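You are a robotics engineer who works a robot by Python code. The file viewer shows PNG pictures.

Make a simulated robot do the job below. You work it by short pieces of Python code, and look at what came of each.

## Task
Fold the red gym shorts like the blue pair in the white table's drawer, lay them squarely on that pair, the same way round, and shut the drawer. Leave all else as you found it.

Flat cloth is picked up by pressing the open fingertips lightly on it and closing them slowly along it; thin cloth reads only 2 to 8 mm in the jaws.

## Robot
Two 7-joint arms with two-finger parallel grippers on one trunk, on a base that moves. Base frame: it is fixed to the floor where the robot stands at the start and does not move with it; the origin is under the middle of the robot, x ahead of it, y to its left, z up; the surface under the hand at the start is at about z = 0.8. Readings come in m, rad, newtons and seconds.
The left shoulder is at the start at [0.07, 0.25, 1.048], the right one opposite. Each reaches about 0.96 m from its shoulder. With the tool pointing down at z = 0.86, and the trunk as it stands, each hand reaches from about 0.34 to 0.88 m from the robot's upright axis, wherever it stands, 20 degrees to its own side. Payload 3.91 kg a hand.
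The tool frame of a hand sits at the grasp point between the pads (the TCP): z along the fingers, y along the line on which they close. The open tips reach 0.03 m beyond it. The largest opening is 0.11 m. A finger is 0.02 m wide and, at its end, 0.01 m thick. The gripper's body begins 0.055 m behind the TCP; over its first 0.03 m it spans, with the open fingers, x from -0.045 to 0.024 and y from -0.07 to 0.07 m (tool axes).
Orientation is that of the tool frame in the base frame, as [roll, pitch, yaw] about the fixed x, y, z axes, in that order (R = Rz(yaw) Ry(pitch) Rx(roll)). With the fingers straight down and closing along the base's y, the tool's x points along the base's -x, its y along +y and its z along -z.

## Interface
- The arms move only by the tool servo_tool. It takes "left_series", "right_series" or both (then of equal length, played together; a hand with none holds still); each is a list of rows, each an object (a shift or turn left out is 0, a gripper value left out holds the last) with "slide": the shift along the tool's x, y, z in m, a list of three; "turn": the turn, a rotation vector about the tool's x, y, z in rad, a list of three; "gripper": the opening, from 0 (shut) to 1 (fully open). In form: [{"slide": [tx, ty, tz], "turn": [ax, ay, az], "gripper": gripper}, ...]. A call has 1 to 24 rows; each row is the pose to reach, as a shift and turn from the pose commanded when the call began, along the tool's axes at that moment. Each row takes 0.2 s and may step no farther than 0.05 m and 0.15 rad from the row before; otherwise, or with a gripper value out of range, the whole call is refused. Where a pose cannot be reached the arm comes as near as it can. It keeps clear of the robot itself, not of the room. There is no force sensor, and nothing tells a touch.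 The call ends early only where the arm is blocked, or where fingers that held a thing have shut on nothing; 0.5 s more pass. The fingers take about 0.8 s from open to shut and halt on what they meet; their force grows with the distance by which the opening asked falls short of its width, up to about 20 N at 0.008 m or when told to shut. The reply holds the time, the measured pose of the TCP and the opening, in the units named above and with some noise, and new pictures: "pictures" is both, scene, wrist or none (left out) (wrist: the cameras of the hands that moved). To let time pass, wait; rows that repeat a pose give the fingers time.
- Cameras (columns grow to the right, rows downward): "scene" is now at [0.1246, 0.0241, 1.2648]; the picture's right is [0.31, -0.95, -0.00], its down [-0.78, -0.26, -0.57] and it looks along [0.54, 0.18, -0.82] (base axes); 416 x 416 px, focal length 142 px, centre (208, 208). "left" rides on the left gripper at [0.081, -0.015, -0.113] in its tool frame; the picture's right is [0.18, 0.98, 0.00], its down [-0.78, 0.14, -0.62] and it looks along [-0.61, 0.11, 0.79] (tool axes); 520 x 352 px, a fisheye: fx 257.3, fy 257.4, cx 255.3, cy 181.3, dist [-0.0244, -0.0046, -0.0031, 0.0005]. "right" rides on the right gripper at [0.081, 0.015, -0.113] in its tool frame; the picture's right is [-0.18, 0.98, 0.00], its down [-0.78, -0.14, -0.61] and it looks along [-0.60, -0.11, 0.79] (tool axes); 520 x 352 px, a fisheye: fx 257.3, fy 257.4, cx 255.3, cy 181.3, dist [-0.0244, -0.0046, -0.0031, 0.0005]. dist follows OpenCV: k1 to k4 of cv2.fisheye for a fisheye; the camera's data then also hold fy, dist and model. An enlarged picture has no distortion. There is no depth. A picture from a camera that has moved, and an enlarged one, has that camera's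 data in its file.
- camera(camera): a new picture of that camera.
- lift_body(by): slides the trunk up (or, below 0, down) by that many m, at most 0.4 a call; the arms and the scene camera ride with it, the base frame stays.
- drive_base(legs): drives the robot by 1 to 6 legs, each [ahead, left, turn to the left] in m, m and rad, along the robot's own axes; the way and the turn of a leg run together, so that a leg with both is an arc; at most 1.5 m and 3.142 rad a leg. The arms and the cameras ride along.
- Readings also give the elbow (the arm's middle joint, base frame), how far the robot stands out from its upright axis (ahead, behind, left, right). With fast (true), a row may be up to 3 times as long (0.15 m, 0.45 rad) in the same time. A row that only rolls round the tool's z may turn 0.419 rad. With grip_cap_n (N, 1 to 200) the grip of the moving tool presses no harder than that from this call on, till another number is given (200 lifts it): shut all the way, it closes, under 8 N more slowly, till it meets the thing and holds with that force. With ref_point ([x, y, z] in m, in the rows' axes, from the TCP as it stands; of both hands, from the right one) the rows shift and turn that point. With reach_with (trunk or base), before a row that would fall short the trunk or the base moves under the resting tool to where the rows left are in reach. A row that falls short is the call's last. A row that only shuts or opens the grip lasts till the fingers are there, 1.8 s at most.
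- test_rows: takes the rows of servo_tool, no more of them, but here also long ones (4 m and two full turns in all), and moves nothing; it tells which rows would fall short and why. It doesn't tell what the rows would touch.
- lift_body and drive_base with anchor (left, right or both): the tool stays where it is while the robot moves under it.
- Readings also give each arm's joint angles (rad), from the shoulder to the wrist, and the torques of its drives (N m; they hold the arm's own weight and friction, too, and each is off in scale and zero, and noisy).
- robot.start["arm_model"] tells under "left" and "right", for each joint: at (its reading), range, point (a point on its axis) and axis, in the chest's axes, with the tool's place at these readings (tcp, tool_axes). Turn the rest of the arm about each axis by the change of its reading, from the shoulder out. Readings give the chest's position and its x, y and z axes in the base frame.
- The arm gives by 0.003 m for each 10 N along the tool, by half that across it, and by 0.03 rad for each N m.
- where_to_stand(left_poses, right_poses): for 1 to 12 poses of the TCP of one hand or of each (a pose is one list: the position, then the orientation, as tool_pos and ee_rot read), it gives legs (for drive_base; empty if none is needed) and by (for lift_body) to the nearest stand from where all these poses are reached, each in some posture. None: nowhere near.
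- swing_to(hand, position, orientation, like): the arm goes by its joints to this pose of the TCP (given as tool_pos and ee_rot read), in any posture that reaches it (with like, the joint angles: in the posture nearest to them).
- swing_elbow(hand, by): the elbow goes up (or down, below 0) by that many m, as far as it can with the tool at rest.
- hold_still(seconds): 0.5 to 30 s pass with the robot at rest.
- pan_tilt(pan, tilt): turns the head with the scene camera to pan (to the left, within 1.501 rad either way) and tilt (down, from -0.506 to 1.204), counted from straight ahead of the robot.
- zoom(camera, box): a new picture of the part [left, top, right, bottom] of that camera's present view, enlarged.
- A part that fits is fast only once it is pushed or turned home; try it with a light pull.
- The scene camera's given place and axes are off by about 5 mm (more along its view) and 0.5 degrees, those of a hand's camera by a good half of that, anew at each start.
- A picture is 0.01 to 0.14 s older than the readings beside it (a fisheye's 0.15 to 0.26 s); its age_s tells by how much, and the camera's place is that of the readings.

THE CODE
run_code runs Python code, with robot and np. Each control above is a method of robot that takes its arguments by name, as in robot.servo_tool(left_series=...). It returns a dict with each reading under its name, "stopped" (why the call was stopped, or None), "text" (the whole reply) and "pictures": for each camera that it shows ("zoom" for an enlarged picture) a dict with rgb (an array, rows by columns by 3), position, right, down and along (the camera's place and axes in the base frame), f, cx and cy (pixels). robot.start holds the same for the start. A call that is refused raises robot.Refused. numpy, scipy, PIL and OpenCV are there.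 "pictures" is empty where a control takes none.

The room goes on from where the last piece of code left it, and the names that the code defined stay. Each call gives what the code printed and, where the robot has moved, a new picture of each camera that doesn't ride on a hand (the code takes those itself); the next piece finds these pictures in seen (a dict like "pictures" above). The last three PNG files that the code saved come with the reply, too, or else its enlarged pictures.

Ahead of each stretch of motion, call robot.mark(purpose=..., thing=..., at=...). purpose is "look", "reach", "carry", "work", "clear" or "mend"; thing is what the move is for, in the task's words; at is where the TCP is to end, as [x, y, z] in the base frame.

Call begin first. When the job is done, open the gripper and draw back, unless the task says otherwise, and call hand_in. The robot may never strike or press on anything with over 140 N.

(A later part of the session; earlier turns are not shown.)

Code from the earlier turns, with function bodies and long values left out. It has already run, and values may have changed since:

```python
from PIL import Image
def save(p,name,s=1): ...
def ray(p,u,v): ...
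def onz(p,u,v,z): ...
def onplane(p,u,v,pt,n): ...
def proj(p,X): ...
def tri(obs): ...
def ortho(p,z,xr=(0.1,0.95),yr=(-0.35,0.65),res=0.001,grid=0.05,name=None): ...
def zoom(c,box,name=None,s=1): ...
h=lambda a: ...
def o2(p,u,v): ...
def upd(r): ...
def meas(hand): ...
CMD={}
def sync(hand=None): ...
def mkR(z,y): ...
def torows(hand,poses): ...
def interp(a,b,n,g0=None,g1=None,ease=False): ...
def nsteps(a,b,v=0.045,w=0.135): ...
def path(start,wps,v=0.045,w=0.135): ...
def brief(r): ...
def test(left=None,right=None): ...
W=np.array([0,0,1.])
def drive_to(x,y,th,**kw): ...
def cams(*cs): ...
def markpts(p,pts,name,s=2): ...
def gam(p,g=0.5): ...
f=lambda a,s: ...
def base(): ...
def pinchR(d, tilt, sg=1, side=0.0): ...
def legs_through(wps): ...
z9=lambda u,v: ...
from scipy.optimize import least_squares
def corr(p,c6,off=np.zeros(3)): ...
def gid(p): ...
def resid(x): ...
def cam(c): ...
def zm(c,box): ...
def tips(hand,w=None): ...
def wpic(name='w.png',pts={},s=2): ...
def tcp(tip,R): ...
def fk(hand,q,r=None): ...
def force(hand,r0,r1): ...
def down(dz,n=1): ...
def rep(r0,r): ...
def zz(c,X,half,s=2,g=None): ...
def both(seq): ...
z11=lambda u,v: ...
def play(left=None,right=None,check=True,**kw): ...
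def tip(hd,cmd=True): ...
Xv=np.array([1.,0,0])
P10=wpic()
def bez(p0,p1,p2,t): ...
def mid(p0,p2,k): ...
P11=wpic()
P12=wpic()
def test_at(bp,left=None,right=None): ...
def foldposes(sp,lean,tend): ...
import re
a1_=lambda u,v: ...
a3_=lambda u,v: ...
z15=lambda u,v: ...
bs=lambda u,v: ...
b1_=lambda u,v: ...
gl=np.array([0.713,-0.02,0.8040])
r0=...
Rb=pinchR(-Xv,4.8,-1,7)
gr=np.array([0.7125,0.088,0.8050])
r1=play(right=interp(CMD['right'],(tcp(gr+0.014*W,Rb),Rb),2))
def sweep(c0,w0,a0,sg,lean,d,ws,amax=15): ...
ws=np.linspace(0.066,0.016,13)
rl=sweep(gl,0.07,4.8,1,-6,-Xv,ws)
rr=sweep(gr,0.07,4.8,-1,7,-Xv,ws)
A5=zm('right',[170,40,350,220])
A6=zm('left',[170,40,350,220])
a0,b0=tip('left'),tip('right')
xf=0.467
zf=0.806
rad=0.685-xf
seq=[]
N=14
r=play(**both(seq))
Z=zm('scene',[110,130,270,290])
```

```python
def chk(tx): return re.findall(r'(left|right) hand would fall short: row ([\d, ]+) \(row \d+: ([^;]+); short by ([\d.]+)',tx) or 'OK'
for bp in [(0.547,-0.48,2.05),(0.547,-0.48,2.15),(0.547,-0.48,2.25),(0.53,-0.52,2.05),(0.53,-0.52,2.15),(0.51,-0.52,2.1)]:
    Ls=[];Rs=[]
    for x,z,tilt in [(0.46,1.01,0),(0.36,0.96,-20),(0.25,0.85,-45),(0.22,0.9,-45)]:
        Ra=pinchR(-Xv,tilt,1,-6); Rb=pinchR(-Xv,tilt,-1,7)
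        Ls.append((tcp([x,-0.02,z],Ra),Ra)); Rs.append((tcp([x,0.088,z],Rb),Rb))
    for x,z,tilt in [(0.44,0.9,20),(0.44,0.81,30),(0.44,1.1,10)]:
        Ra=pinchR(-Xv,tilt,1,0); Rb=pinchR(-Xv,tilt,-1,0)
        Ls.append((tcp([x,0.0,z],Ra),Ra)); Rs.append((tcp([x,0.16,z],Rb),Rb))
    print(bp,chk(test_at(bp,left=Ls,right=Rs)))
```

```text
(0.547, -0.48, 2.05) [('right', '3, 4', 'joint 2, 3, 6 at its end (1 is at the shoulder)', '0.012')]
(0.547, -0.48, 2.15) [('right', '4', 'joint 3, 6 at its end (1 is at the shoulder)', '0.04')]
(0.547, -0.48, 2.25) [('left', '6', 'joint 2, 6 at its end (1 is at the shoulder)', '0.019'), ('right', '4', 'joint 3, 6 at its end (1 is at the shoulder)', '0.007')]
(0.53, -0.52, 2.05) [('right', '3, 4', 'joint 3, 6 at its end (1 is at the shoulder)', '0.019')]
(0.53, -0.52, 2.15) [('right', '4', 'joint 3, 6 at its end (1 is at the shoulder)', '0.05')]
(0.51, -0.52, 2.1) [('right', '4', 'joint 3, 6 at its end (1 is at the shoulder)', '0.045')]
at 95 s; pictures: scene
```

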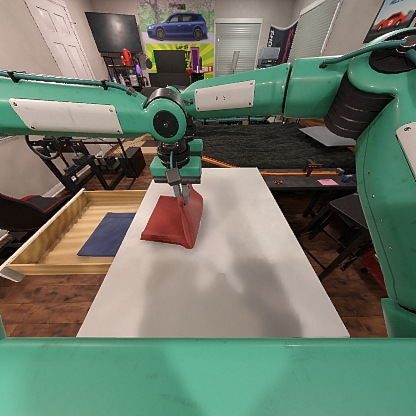

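```python
b,fw,lf=base()
def rs(x):
    out=[]
    for p,uv,s in [(P10['left'],(145,237),1),(P12['right'],(180,160),-1),(P11['right'],(116,192),-1),(P12['left'],(96,360),-1)]:
        u,v=proj(p,b+x[0]*fw+s*x[1]*lf+x[2]*W); out+=[u-h(uv[0]),v-h(uv[1])]
    return np.array(out,float)
s_=least_squares(rs,[0.1,0.1,0.9]); print(s_.x,s_.fun.round(1))
for bp in [(0.547,-0.48,2.1),(0.547,-0.48,2.18)]:
    Ls=[];Rs=[]
    for x,z,tilt in [(0.46,1.01,0),(0.36,0.96,-20),(0.25,0.85,-38),(0.225,0.85,-38),(0.21,0.88,-25)]:
        Ra=pinchR(-Xv,tilt,1,-6); Rb=pinchR(-Xv,tilt,-1,7)
        Ls.append((tcp([x,-0.02,z],Ra),Ra)); Rs.append((tcp([x,0.088,z],Rb),Rb))
    for x,z,tilt in [(0.44,0.9,20),(0.44,0.81,30),(0.44,1.1,10)]:
        Ra=pinchR(-Xv,tilt,1,0); Rb=pinchR(-Xv,tilt,-1,0)
        Ls.append((tcp([x,0.0,z],Ra),Ra)); Rs.append((tcp([x,0.16,z],Rb),Rb))
    print(bp,chk(test_at(bp,left=Ls,right=Rs)))
```

```text
[0.1235616  0.10802699 0.85587004] [-0.4 -1.1  0.6 -2.6 -1.9  1.5  1.  -0. ]
(0.547, -0.48, 2.1) OK
(0.547, -0.48, 2.18) OK
at 95 s; pictures: scene
```

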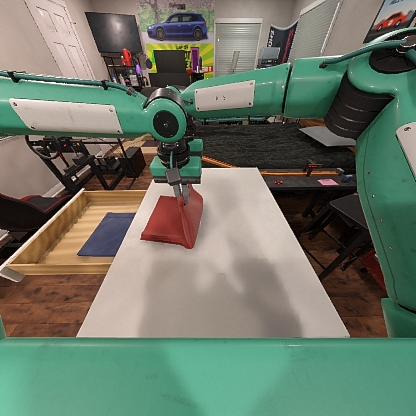

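```python
r=drive_to(0.547,-0.482,2.15,anchor='both'); brief(r)
a0,b0=tip('left'),tip('right')
a1=np.array([0.255,-0.02,0.848]); b1=np.array([0.254,0.088,0.848])
def midx(p0,p2,k):
    m=(p0+p2)/2; corner=np.array([p2[0],m[1],p0[2]]); return m+(corner-m)*k
seq=[]; N=14
for i in range(1,N+1):
    t=i/N; e_=0.4*t+0.6*(3*t*t-2*t**3)
    seq.append((bez(a0,midx(a0,a1,0.5),a1,e_),pinchR(-Xv,-38*e_,1,-6),bez(b0,midx(b0,b1,0.5),b1,e_),pinchR(-Xv,-38*e_,-1,7),None))
robot.mark(purpose="work",thing="red gym shorts",at=list(map(float,tcp(seq[-1][0],seq[-1][1]))))
r=play(**both(seq)); brief(r)
Z=zm('scene',[140,130,300,290]); save(Z,'a.png',2.1)
P16=wpic()
```

```text
t 100.1 stopped None
left [0.4605, -0.0219, 1.0407] [-3.14, 0.101, -1.571] w 0.0072 q [2.096, -0.054, -1.602, 1.602, 2.002, -1.447, 1.059] tq [22.02, 5.44, 9.83, -3.4, 0.11, -0.03, 0.0] elb [0.1489, -0.245, 1.2479]
right [0.4597, 0.0925, 1.0409] [-3.137, 0.122, 1.571] w 0.0104 q [2.412, 0.745, -2.211, 1.813, -0.885, 1.459, 1.396] tq [18.15, -7.77, 8.47, -5.36, 0.04, -0.06, 0.09] elb [0.8229, 0.0348, 1.2679]
base [0.5506, -0.4819, 2.151] chest [0.5485, -0.4747, 1.0485]
t 103.5 stopped None
left [0.2349, -0.0246, 0.8716] [-2.477, 0.088, -1.503] w 0.0072 q [1.52, 0.572, -1.564, 1.7, 2.058, -1.129, 0.463] tq [27.61, -0.18, 11.04, 1.41, 0.51, 0.28, 0.05] elb [-0.0549, -0.3749, 1.0301]
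right [0.2343, 0.0903, 0.8717] [2.475, 0.094, 1.496] w 0.0096 q [1.819, -0.106, -2.271, 0.857, -0.909, 1.904, 1.37] tq [28.01, 1.02, 4.73, -4.04, -0.03, 0.52, 0.21] elb [0.4611, 0.009, 1.133]
base [0.5506, -0.482, 2.151] chest [0.5458, -0.4752, 1.0477]
at 103 s; pictures: scene, a.png, w.png
```

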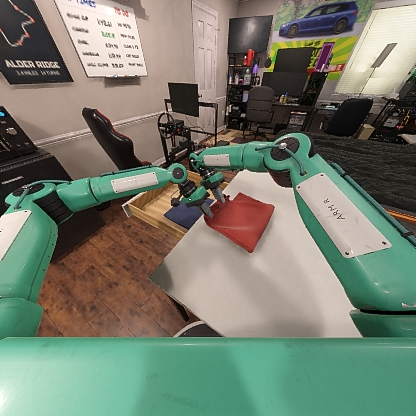

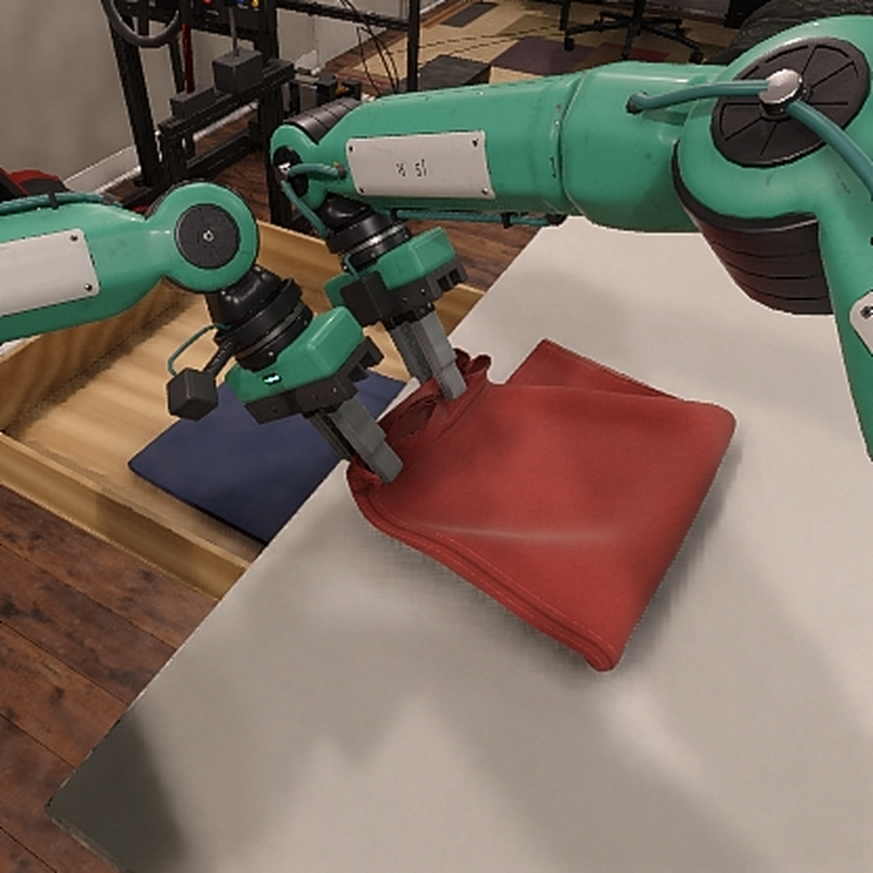

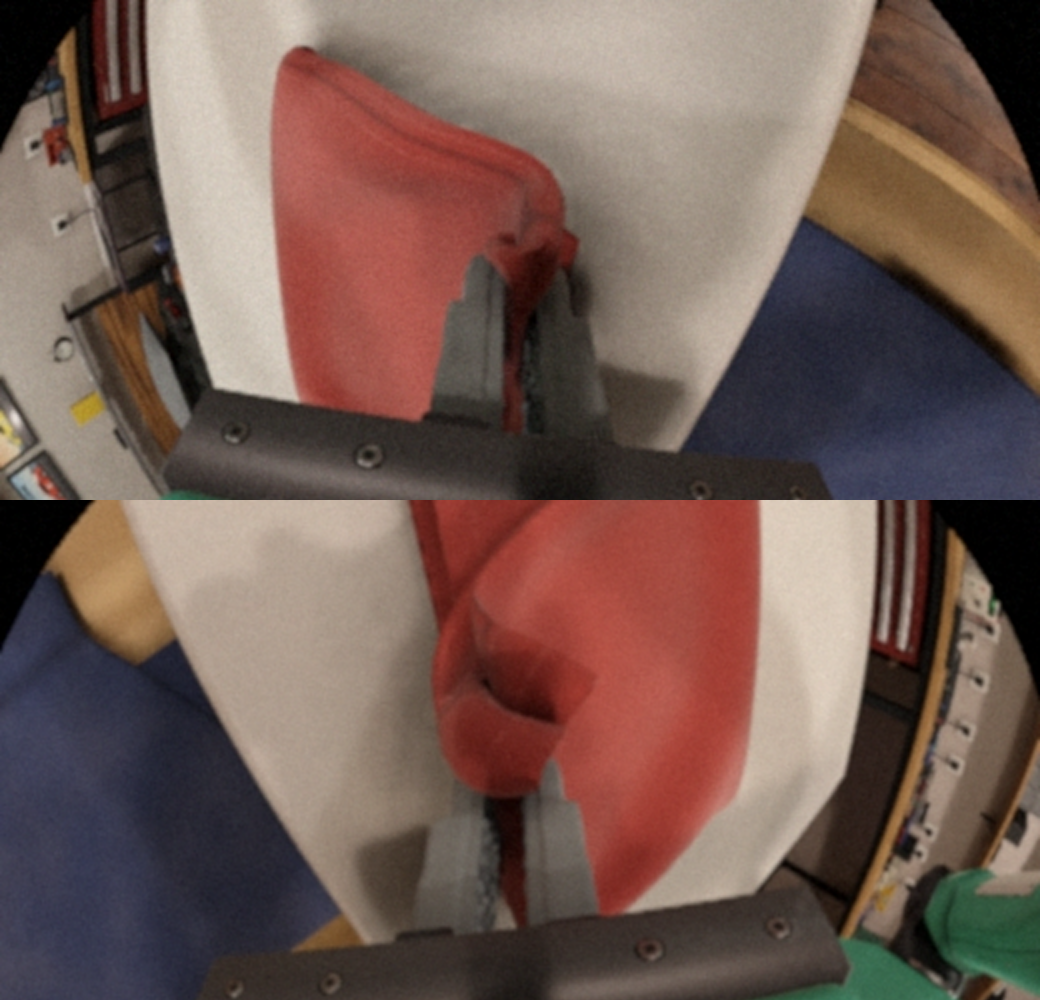

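```python
zz_=lambda u,v:(Z,f(u,2.1),f(v,2.1))
print('hem outer',onz(*zz_(545,340),0.806),'hem at',onz(*zz_(507,383),0.808))
print('fold near corner',tri([zz_(606,668),o2(P16['left'],296,50)]))
print('fold far',onz(*zz_(736,420),0.818),onz(*zz_(680,548),0.815))
print('fold from left cam',onz(P16['left'],h(274),h(200),0.822),onz(P16['left'],h(297),h(390),0.822))
print('fold from right cam',onz(P16['right'],h(759),h(50),0.822),onz(P16['right'],h(748),h(250),0.822))
print('hem from right cam',onz(P16['right'],h(413),h(5),0.803),onz(P16['right'],h(434),h(120),0.803))
print('hem inner from left cam',onz(P16['left'],h(579),h(242),0.808))
ortho(Z,0.815,xr=(0.1,0.6),yr=(-0.15,0.35),res=0.0006,name='c.png')
A5=zm('right',[180,0,360,180]); save(A5,'a.png',1.6)
A6=zm('left',[170,40,350,220]); save(A6,'b.png',1.6)
```

```text
hem outer [0.27154286 0.26084352 0.806     ] hem at [0.26962823 0.17671481 0.808     ]
fold near corner (array([ 0.45516639, -0.05653767,  0.80873992]), array([0.0011, 0.0011]))
fold far [0.46494046 0.22928023 0.818     ] [0.46637795 0.06574524 0.815     ]
fold from left cam [0.4618902  0.04192294 0.822     ] [0.46619552 0.22897333 0.822     ]
fold from right cam [0.47011498 0.1246073  0.822     ] [ 0.4664161  -0.01814829  0.822     ]
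hem from right cam [0.26848702 0.17652502 0.803     ] [0.26501388 0.1333712  0.803     ]
hem inner from left cam [ 0.25410073 -0.02103072  0.808     ]
at 103 s; pictures: c.png, a.png, b.png
```

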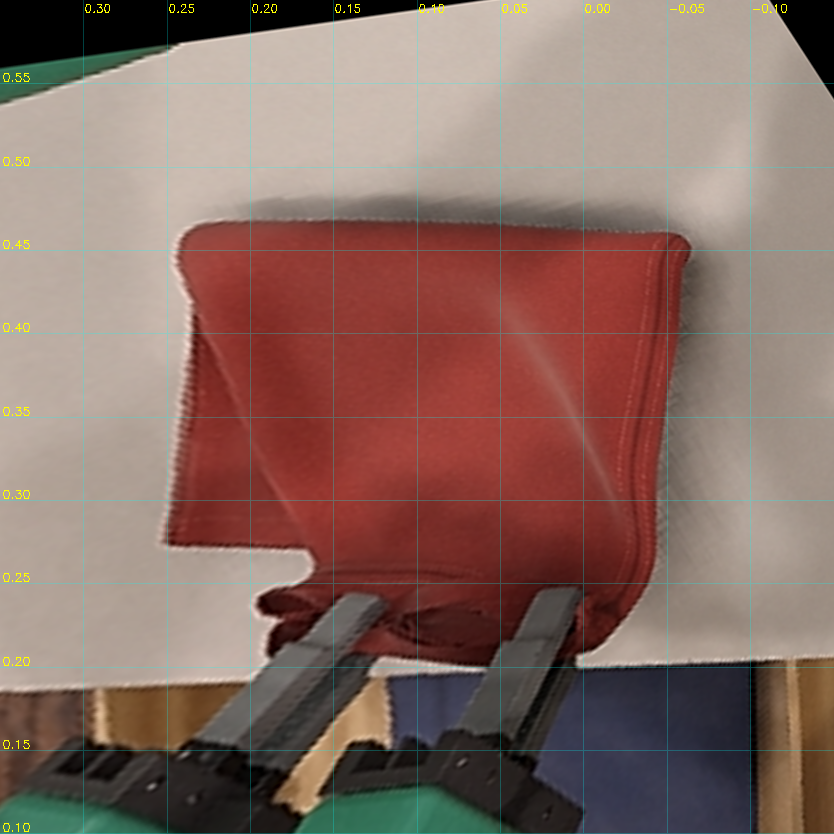

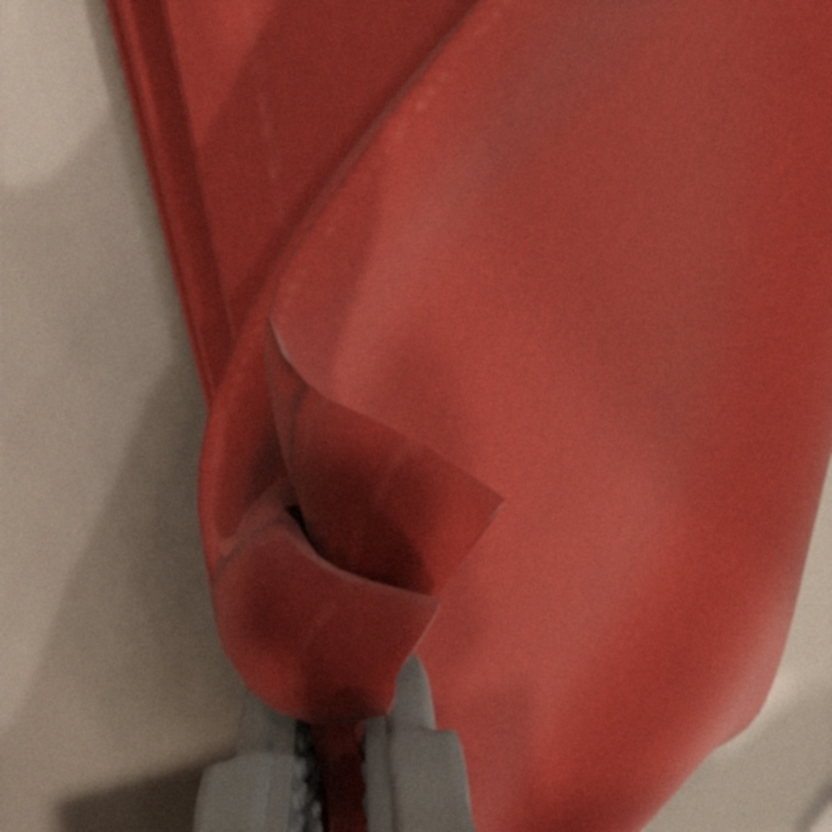

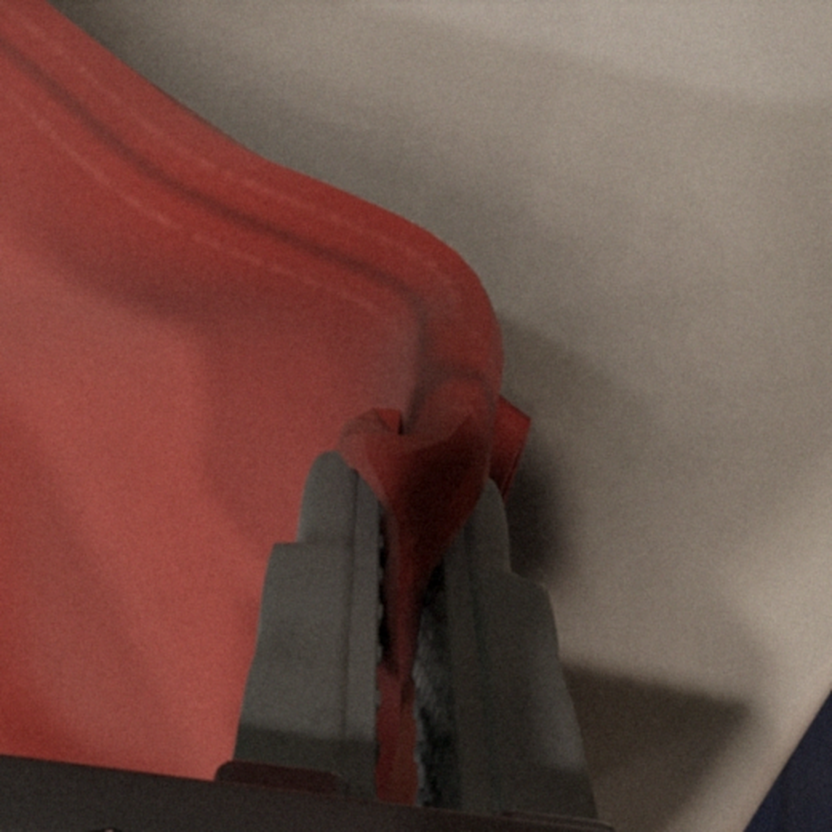

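```python
def Rp(t): return pinchR(-Xv,t,1,-6),pinchR(-Xv,t,-1,7)
a2=np.array([0.246,-0.02,0.829]); b2=np.array([0.249,0.088,0.829])
Ra,Rb=Rp(-38); up=np.array([np.cos(np.radians(38)),0,np.sin(np.radians(38))])
s1=[((a1+a2)/2,Ra,(b1+b2)/2,Rb,None),(a2,Ra,b2,Rb,None)]
s2=[]
for w in (0.02,0.033,0.045,0.055):
    o=up*(w-0.009)/2; s2.append((a2+o,Ra,b2+o,Rb,w/0.11))
o=up*(0.055-0.009)/2
for dx,dz,t in [(-0.008,0.001,-37),(-0.022,0.002,-35),(-0.038,0.004,-32),(-0.054,0.008,-28),(-0.068,0.018,-24),(-0.075,0.04,-18),(-0.07,0.07,-12)]:
    d_=o+np.array([dx,0,dz]); A_,B_=Rp(t); s2.append((a2+d_,A_,b2+d_,B_,0.5))
print(chk(test(**both(s1+s2))))
```

```text
OK
at 103 s; pictures: scene
```

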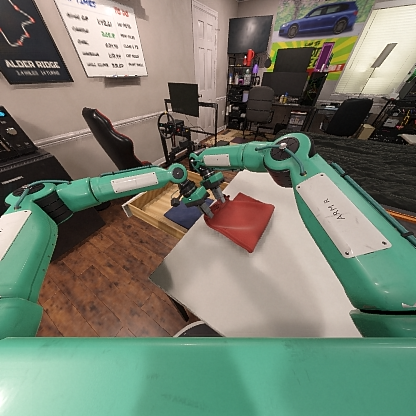

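```python
robot.mark(purpose="work",thing="red gym shorts",at=list(map(float,tcp(a2,Ra))))
r=play(**both(s1))
robot.mark(purpose="clear",thing="red gym shorts",at=list(map(float,tcp(s2[-1][0],s2[-1][1]))))
r=play(**both(s2)); brief(r)
Z17=zm('scene',[180,165,290,275]); save(Z17,'a.png',2.3)
ortho(Z17,0.815,xr=(0.1,0.6),yr=(-0.15,0.35),res=0.0006,name='c.png')
P17=wpic()
```

```text
t 107.7 stopped None
left [0.188, -0.0241, 0.9429] [-2.93, 0.107, -1.55] w 0.0551 q [1.801, 0.524, -1.665, 1.71, 1.88, -1.356, 0.597] tq [26.65, -0.04, 10.86, -0.95, 0.25, 0.05, -0.04] elb [-0.041, -0.365, 1.129]
right [0.1913, 0.0914, 0.9429] [2.932, 0.117, 1.548] w 0.0551 q [1.969, 0.023, -2.131, 1.009, -0.855, 1.59, 1.382] tq [27.07, 1.43, 5.55, -4.42, 0.2, 0.14, 0.13] elb [0.5112, 0.025, 1.1939]
base [0.5506, -0.482, 2.151] chest [0.5462, -0.4751, 1.0489]
at 108 s; pictures: scene, a.png, c.png, w.png
```

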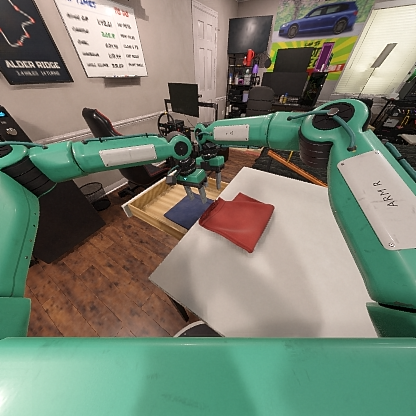

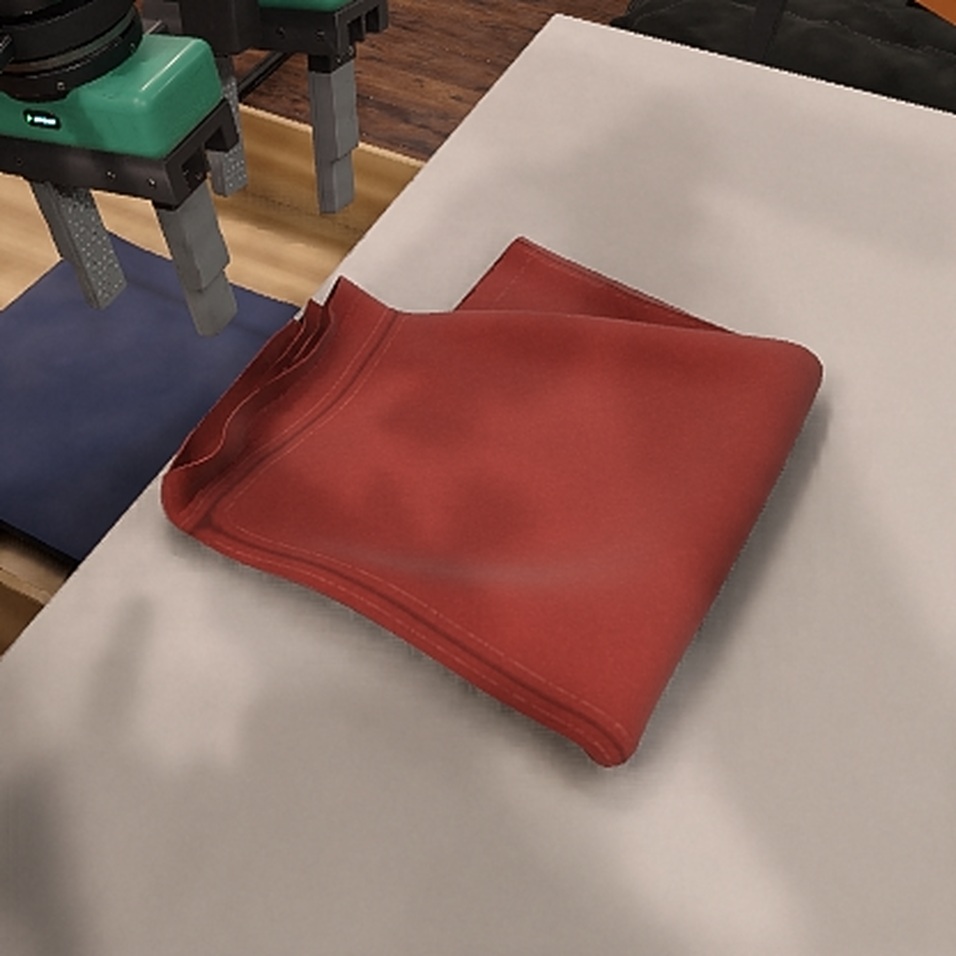

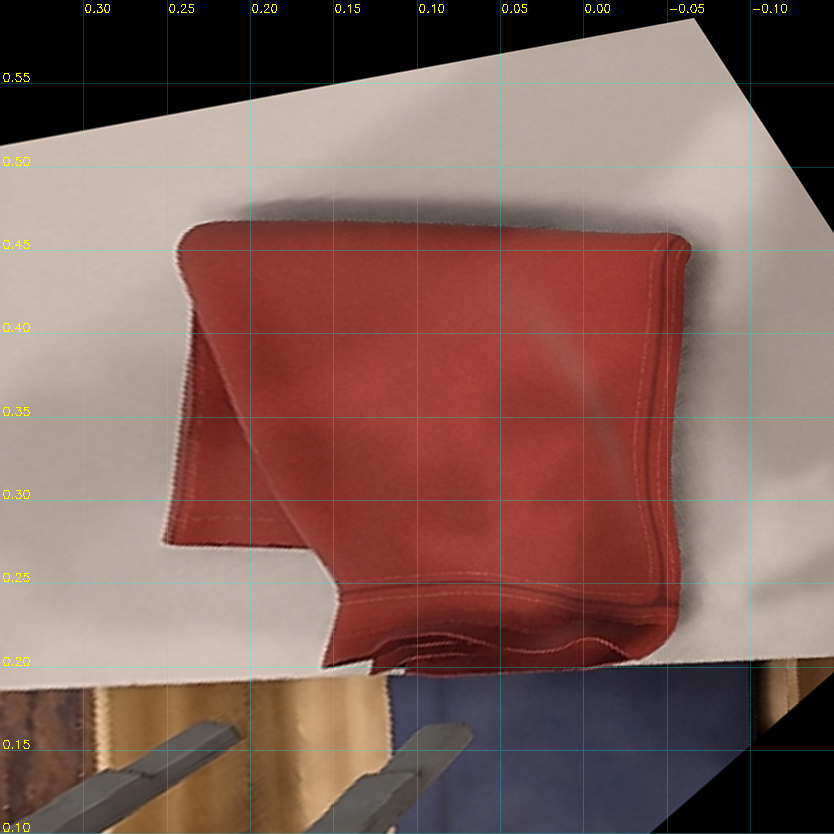

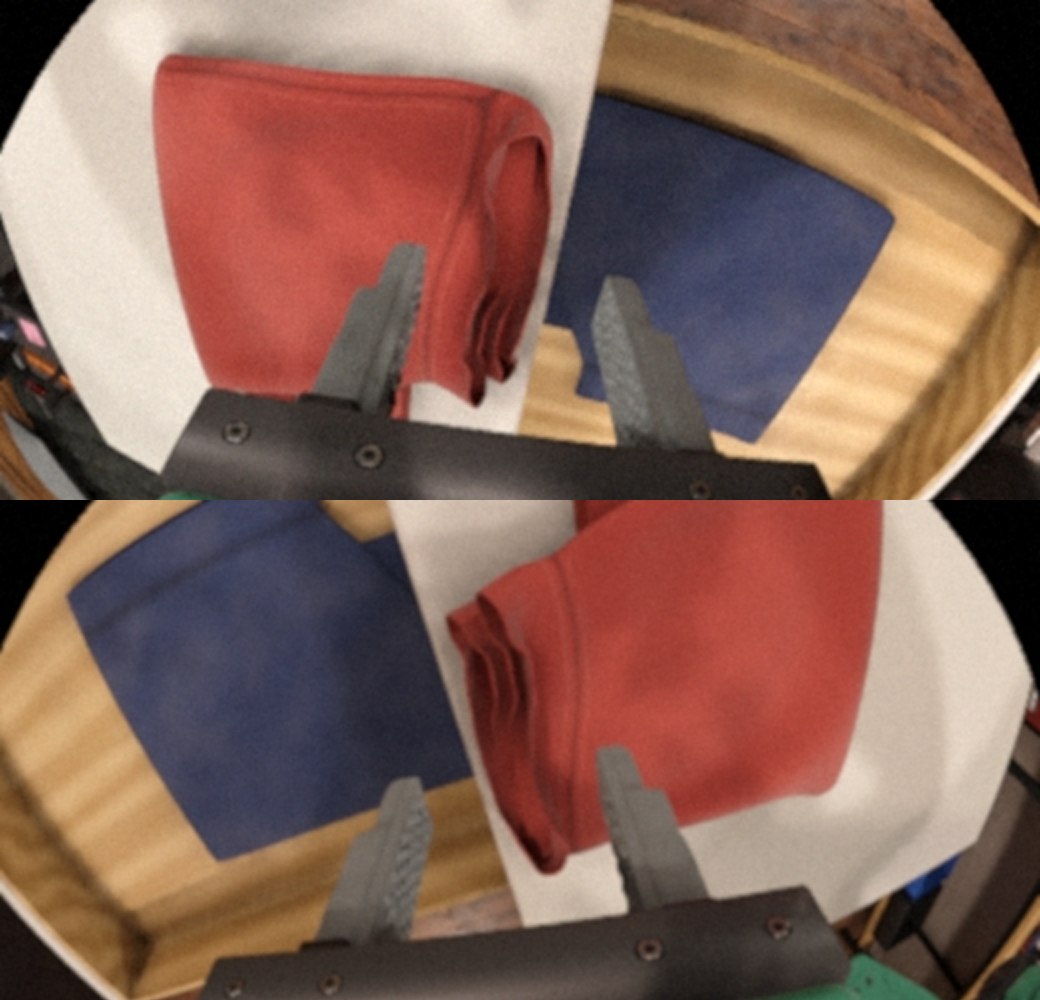

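```python
A7=zm('left',[170,30,350,210]); save(A7,'a.png',1.8)
A8=zm('right',[170,20,350,200]); save(A8,'b.png',1.8)
A9=zm('scene',[190,188,240,238]); save(A9,'c.png',2.2)
```

```text
at 108 s; pictures: a.png, b.png, c.png
```

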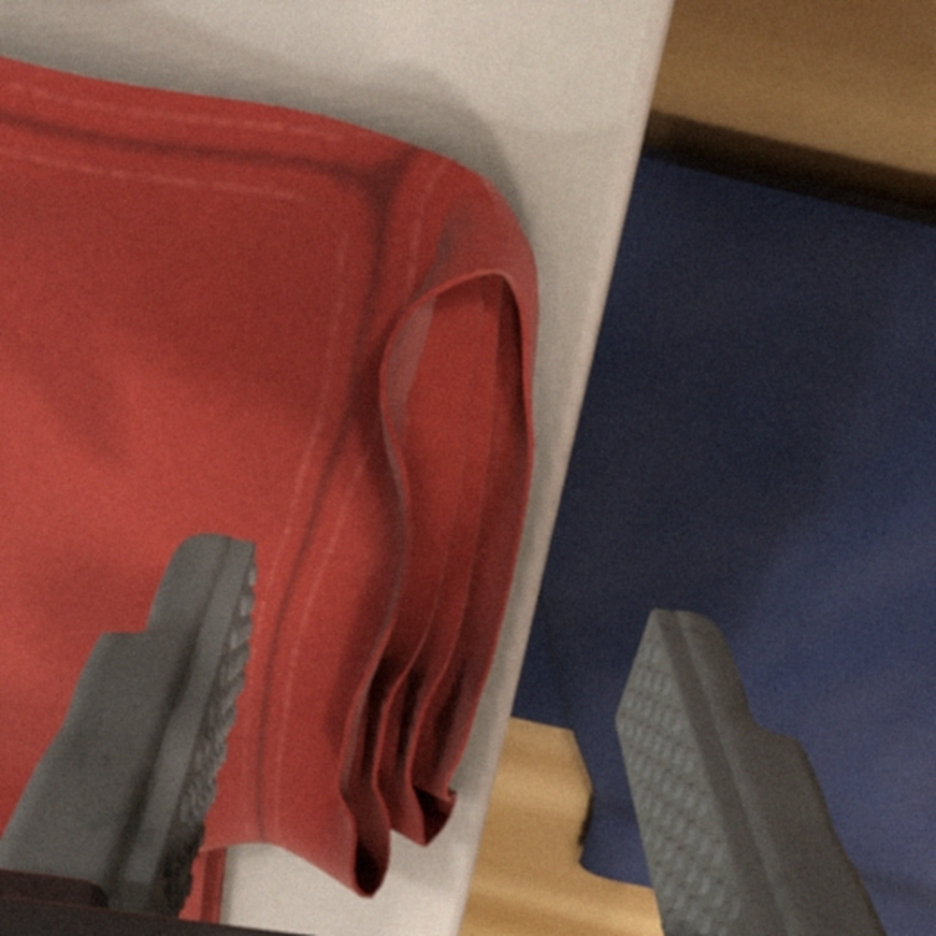

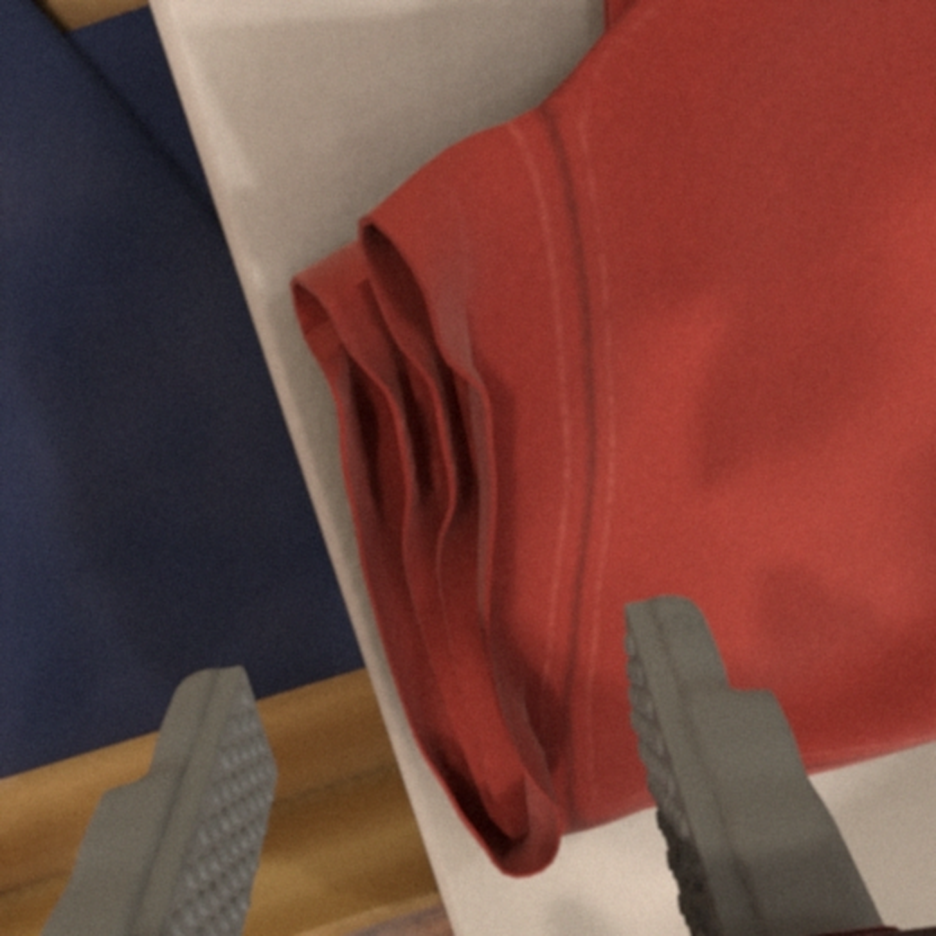

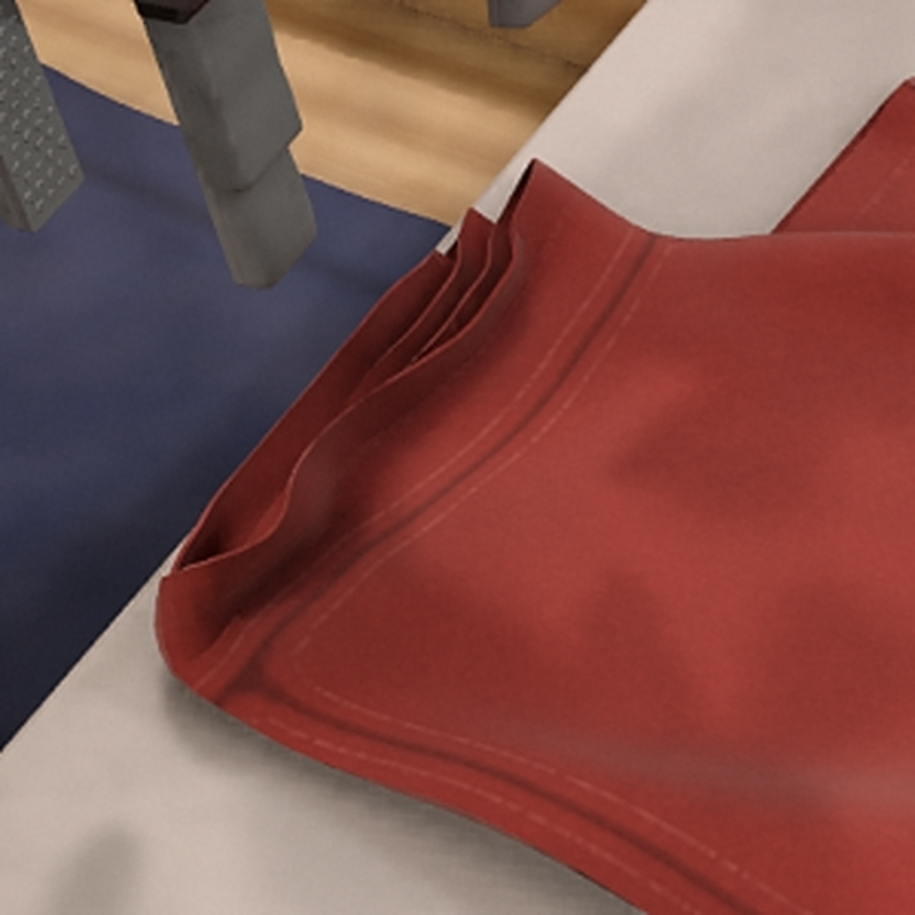

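```python
a7=lambda u,v:(A7,f(u,1.8),f(v,1.8)); a8=lambda u,v:(A8,f(u,1.8),f(v,1.8)); a9=lambda u,v:(A9,f(u,2.2),f(v,2.2))
print('top corner',tri([a7(370,895),a8(364,220),a9(534,158)]))
print('low corner',tri([a7(427,845),a8(294,279),a9(472,208)]))
print('centre top',tri([a7(495,272),a8(520,876),a9(165,577)]))
print('seam centre',tri([a7(375,182),a9(252,672)]))
print('seam side',tri([a7(266,843),a8(545,106),a9(654,236)]))
print('bulge far',tri([a7(342,790),a8(478,372),a9(513,245)]))
r=upd(robot.hold_still(seconds=3))
A9b=zm('scene',[190,188,240,238]); 
Image.fromarray(np.hstack([A9['rgb'],A9b['rgb']])).resize((1456,728),Image.LANCZOS).save('c.png')
```

```text
top corner (array([0.20938623, 0.13348121, 0.83588351]), array([0.0017, 0.0012, 0.0023]))
low corner (array([0.19661099, 0.12287322, 0.81985079]), array([0.0008, 0.0017, 0.0023]))
centre top (array([ 0.2122769 , -0.04233362,  0.83115963]), array([0.0046, 0.0036, 0.0014]))
seam centre (array([ 0.23777737, -0.04497589,  0.81289128]), array([0.0017, 0.0017]))
seam side (array([0.24635892, 0.13971069, 0.82122861]), array([0.0021, 0.0011, 0.0013]))
bulge far (array([0.2236472 , 0.10068977, 0.83269671]), array([0.0026, 0.0019, 0.0014]))
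at 111 s; pictures: scene, c.png
```

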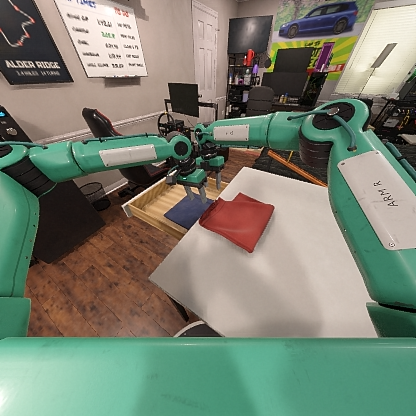

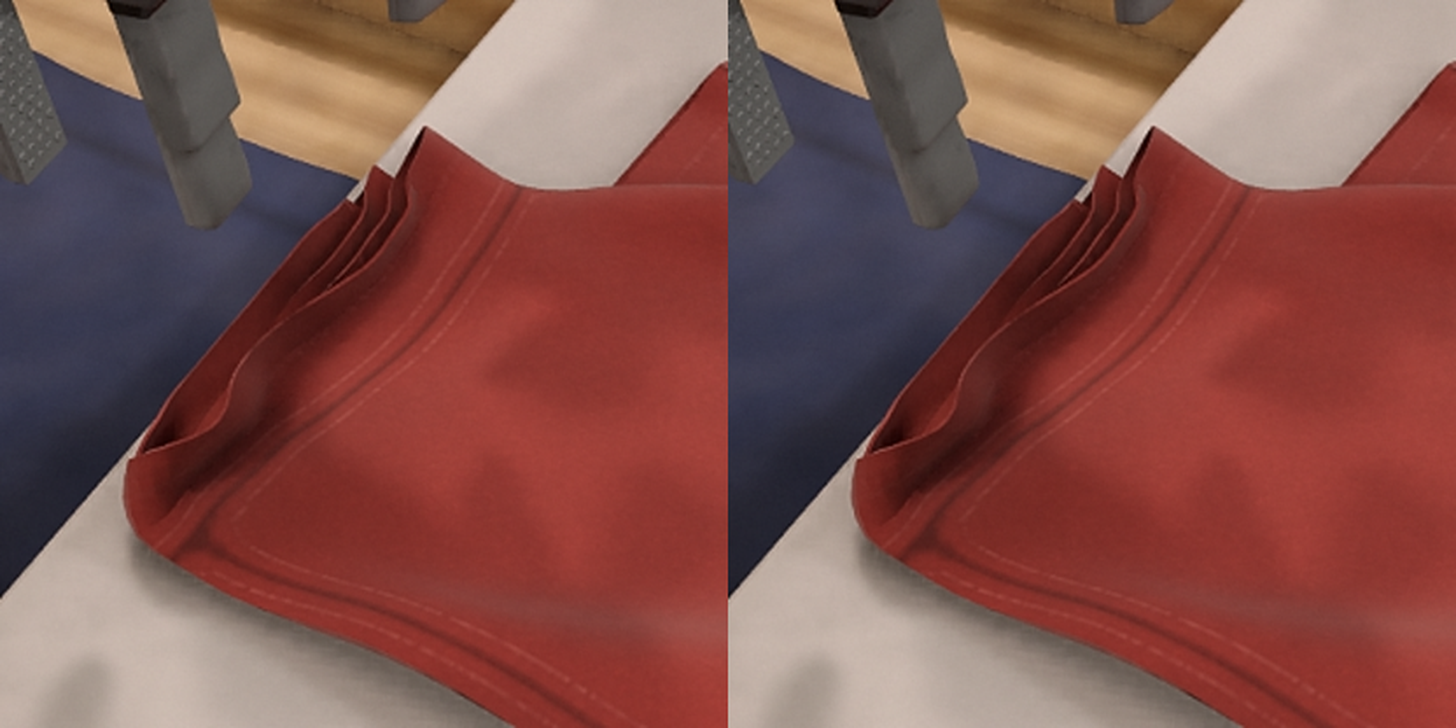

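```python
Ra,Rb=Rp(0)
def rev(xh,y,z,w): return np.array([xh-w/2,y,z])
yl,yr_=-0.015,0.085
sA=[]
a0,b0=CMD['left'],CMD['right']
hl=(tcp(rev(0.246,yl,0.865,0.004),Ra),Ra); hr=(tcp(rev(0.248,yr_,0.865,0.004),Rb),Rb)
rl=interp(a0,hl,4,0.5,0.03)+interp(hl,(tcp(rev(0.246,yl,0.8085,0.004),Ra),Ra),4,ease=True)
rr=interp(b0,hr,4,0.5,0.03)+interp(hr,(tcp(rev(0.248,yr_,0.8095,0.004),Rb),Rb),4,ease=True)
robot.mark(purpose="work",thing="red gym shorts' waistband",at=list(map(float,rl[-1][0])))
r=play(left=rl,right=rr)
for hd in ('left','right'): print(hd,(meas(hd)[0]-CMD[hd][0]).round(4),r[hd+'_width'])
A9=zm('scene',[185,183,245,243]); save(A9,'c.png',2.2)
P18=wpic()
```

```text
left [ 0.0012 -0.001   0.0008] 0.0029
right [ 0.0011 -0.0006  0.0022] 0.0029
at 113 s; pictures: scene, c.png, w.png
```

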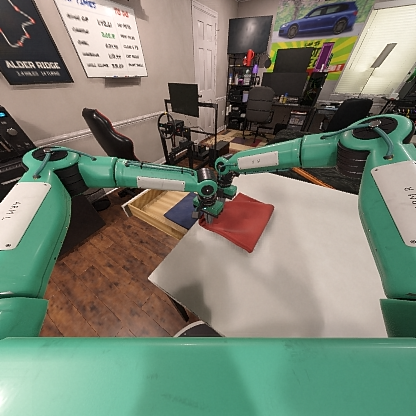

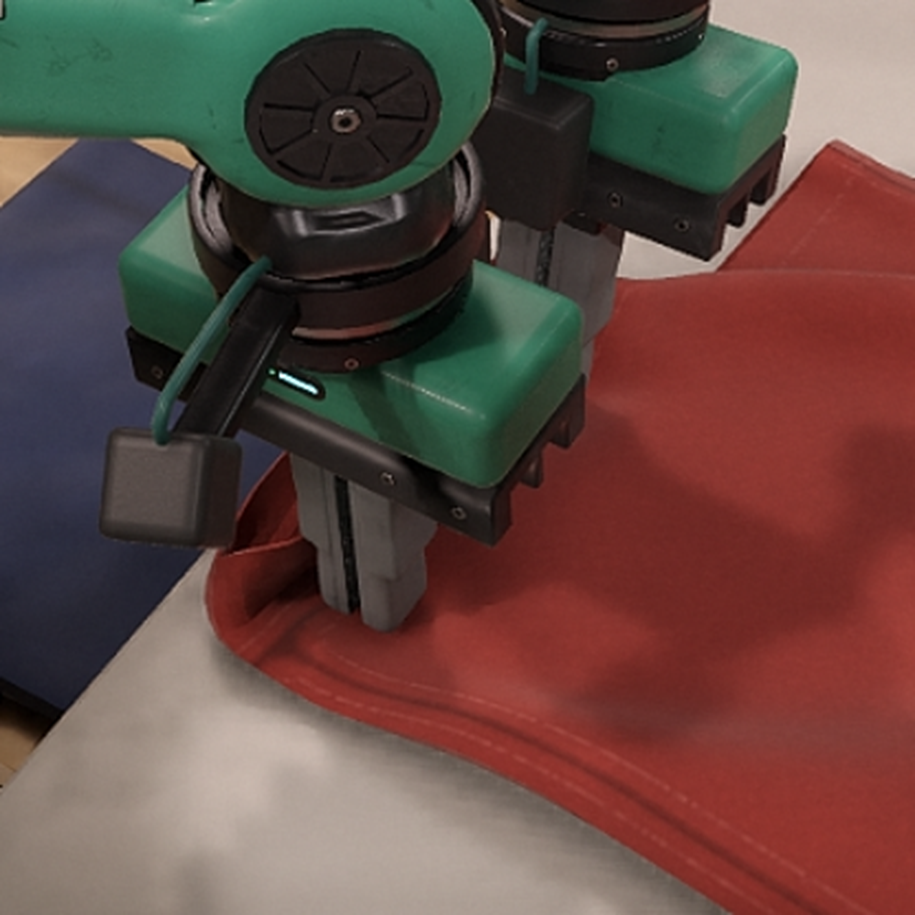

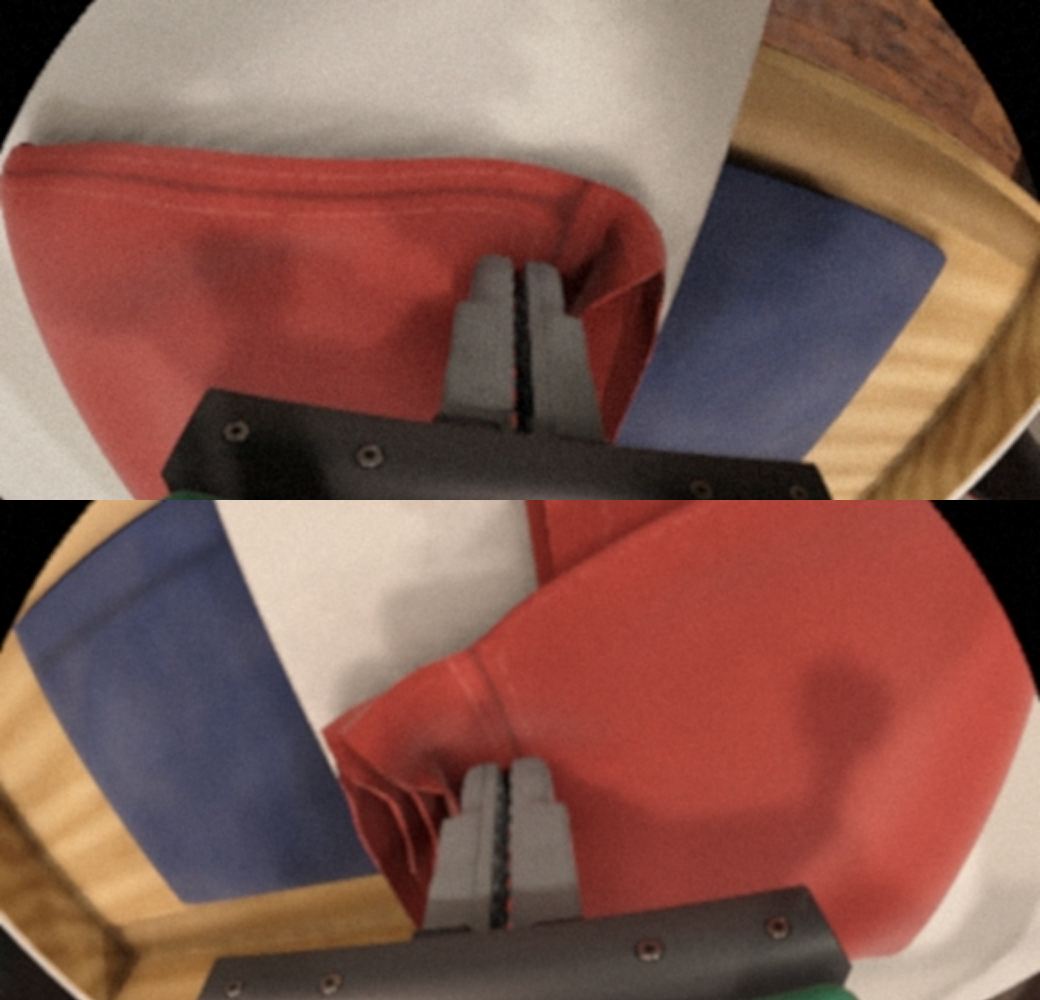

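```python
ws=np.linspace(0.009,0.056,9)
rl=[(tcp(rev(0.246,yl,0.8078,w),Ra),Ra,w/0.11) for w in ws]
rr=[(tcp(rev(0.248,yr_,0.8100,w),Rb),Rb,w/0.11) for w in ws]
for dz in (0.012,0.04,0.075):
    rl.append((tcp(rev(0.246,yl,0.8078+dz,0.056),Ra),Ra,None)); rr.append((tcp(rev(0.248,yr_,0.81+dz,0.056),Rb),Rb,None))
r=play(left=rl,right=rr); brief(r)
A9=zm('scene',[185,183,245,243]); save(A9,'c.png',2.2)
P18=wpic()
```

```text
t 115.6 stopped None
left [0.2191, -0.019, 0.9133] [-3.142, 0.103, -1.573] w 0.056 q [1.847, 0.4, -1.766, 1.756, 1.731, -1.367, 0.75] tq [27.14, -0.1, 10.71, -1.47, 0.08, -0.06, 0.0] elb [-0.0119, -0.3269, 1.1478]
right [0.2211, 0.088, 0.9154] [3.141, 0.122, 1.573] w 0.056 q [1.993, 0.211, -2.114, 1.311, -0.913, 1.297, 1.445] tq [25.57, -0.32, 7.94, -4.04, 0.22, 0.05, 0.04] elb [0.579, 0.0581, 1.201]
base [0.5506, -0.482, 2.151] chest [0.5468, -0.4752, 1.0486]
at 116 s; pictures: scene, c.png, w.png
```

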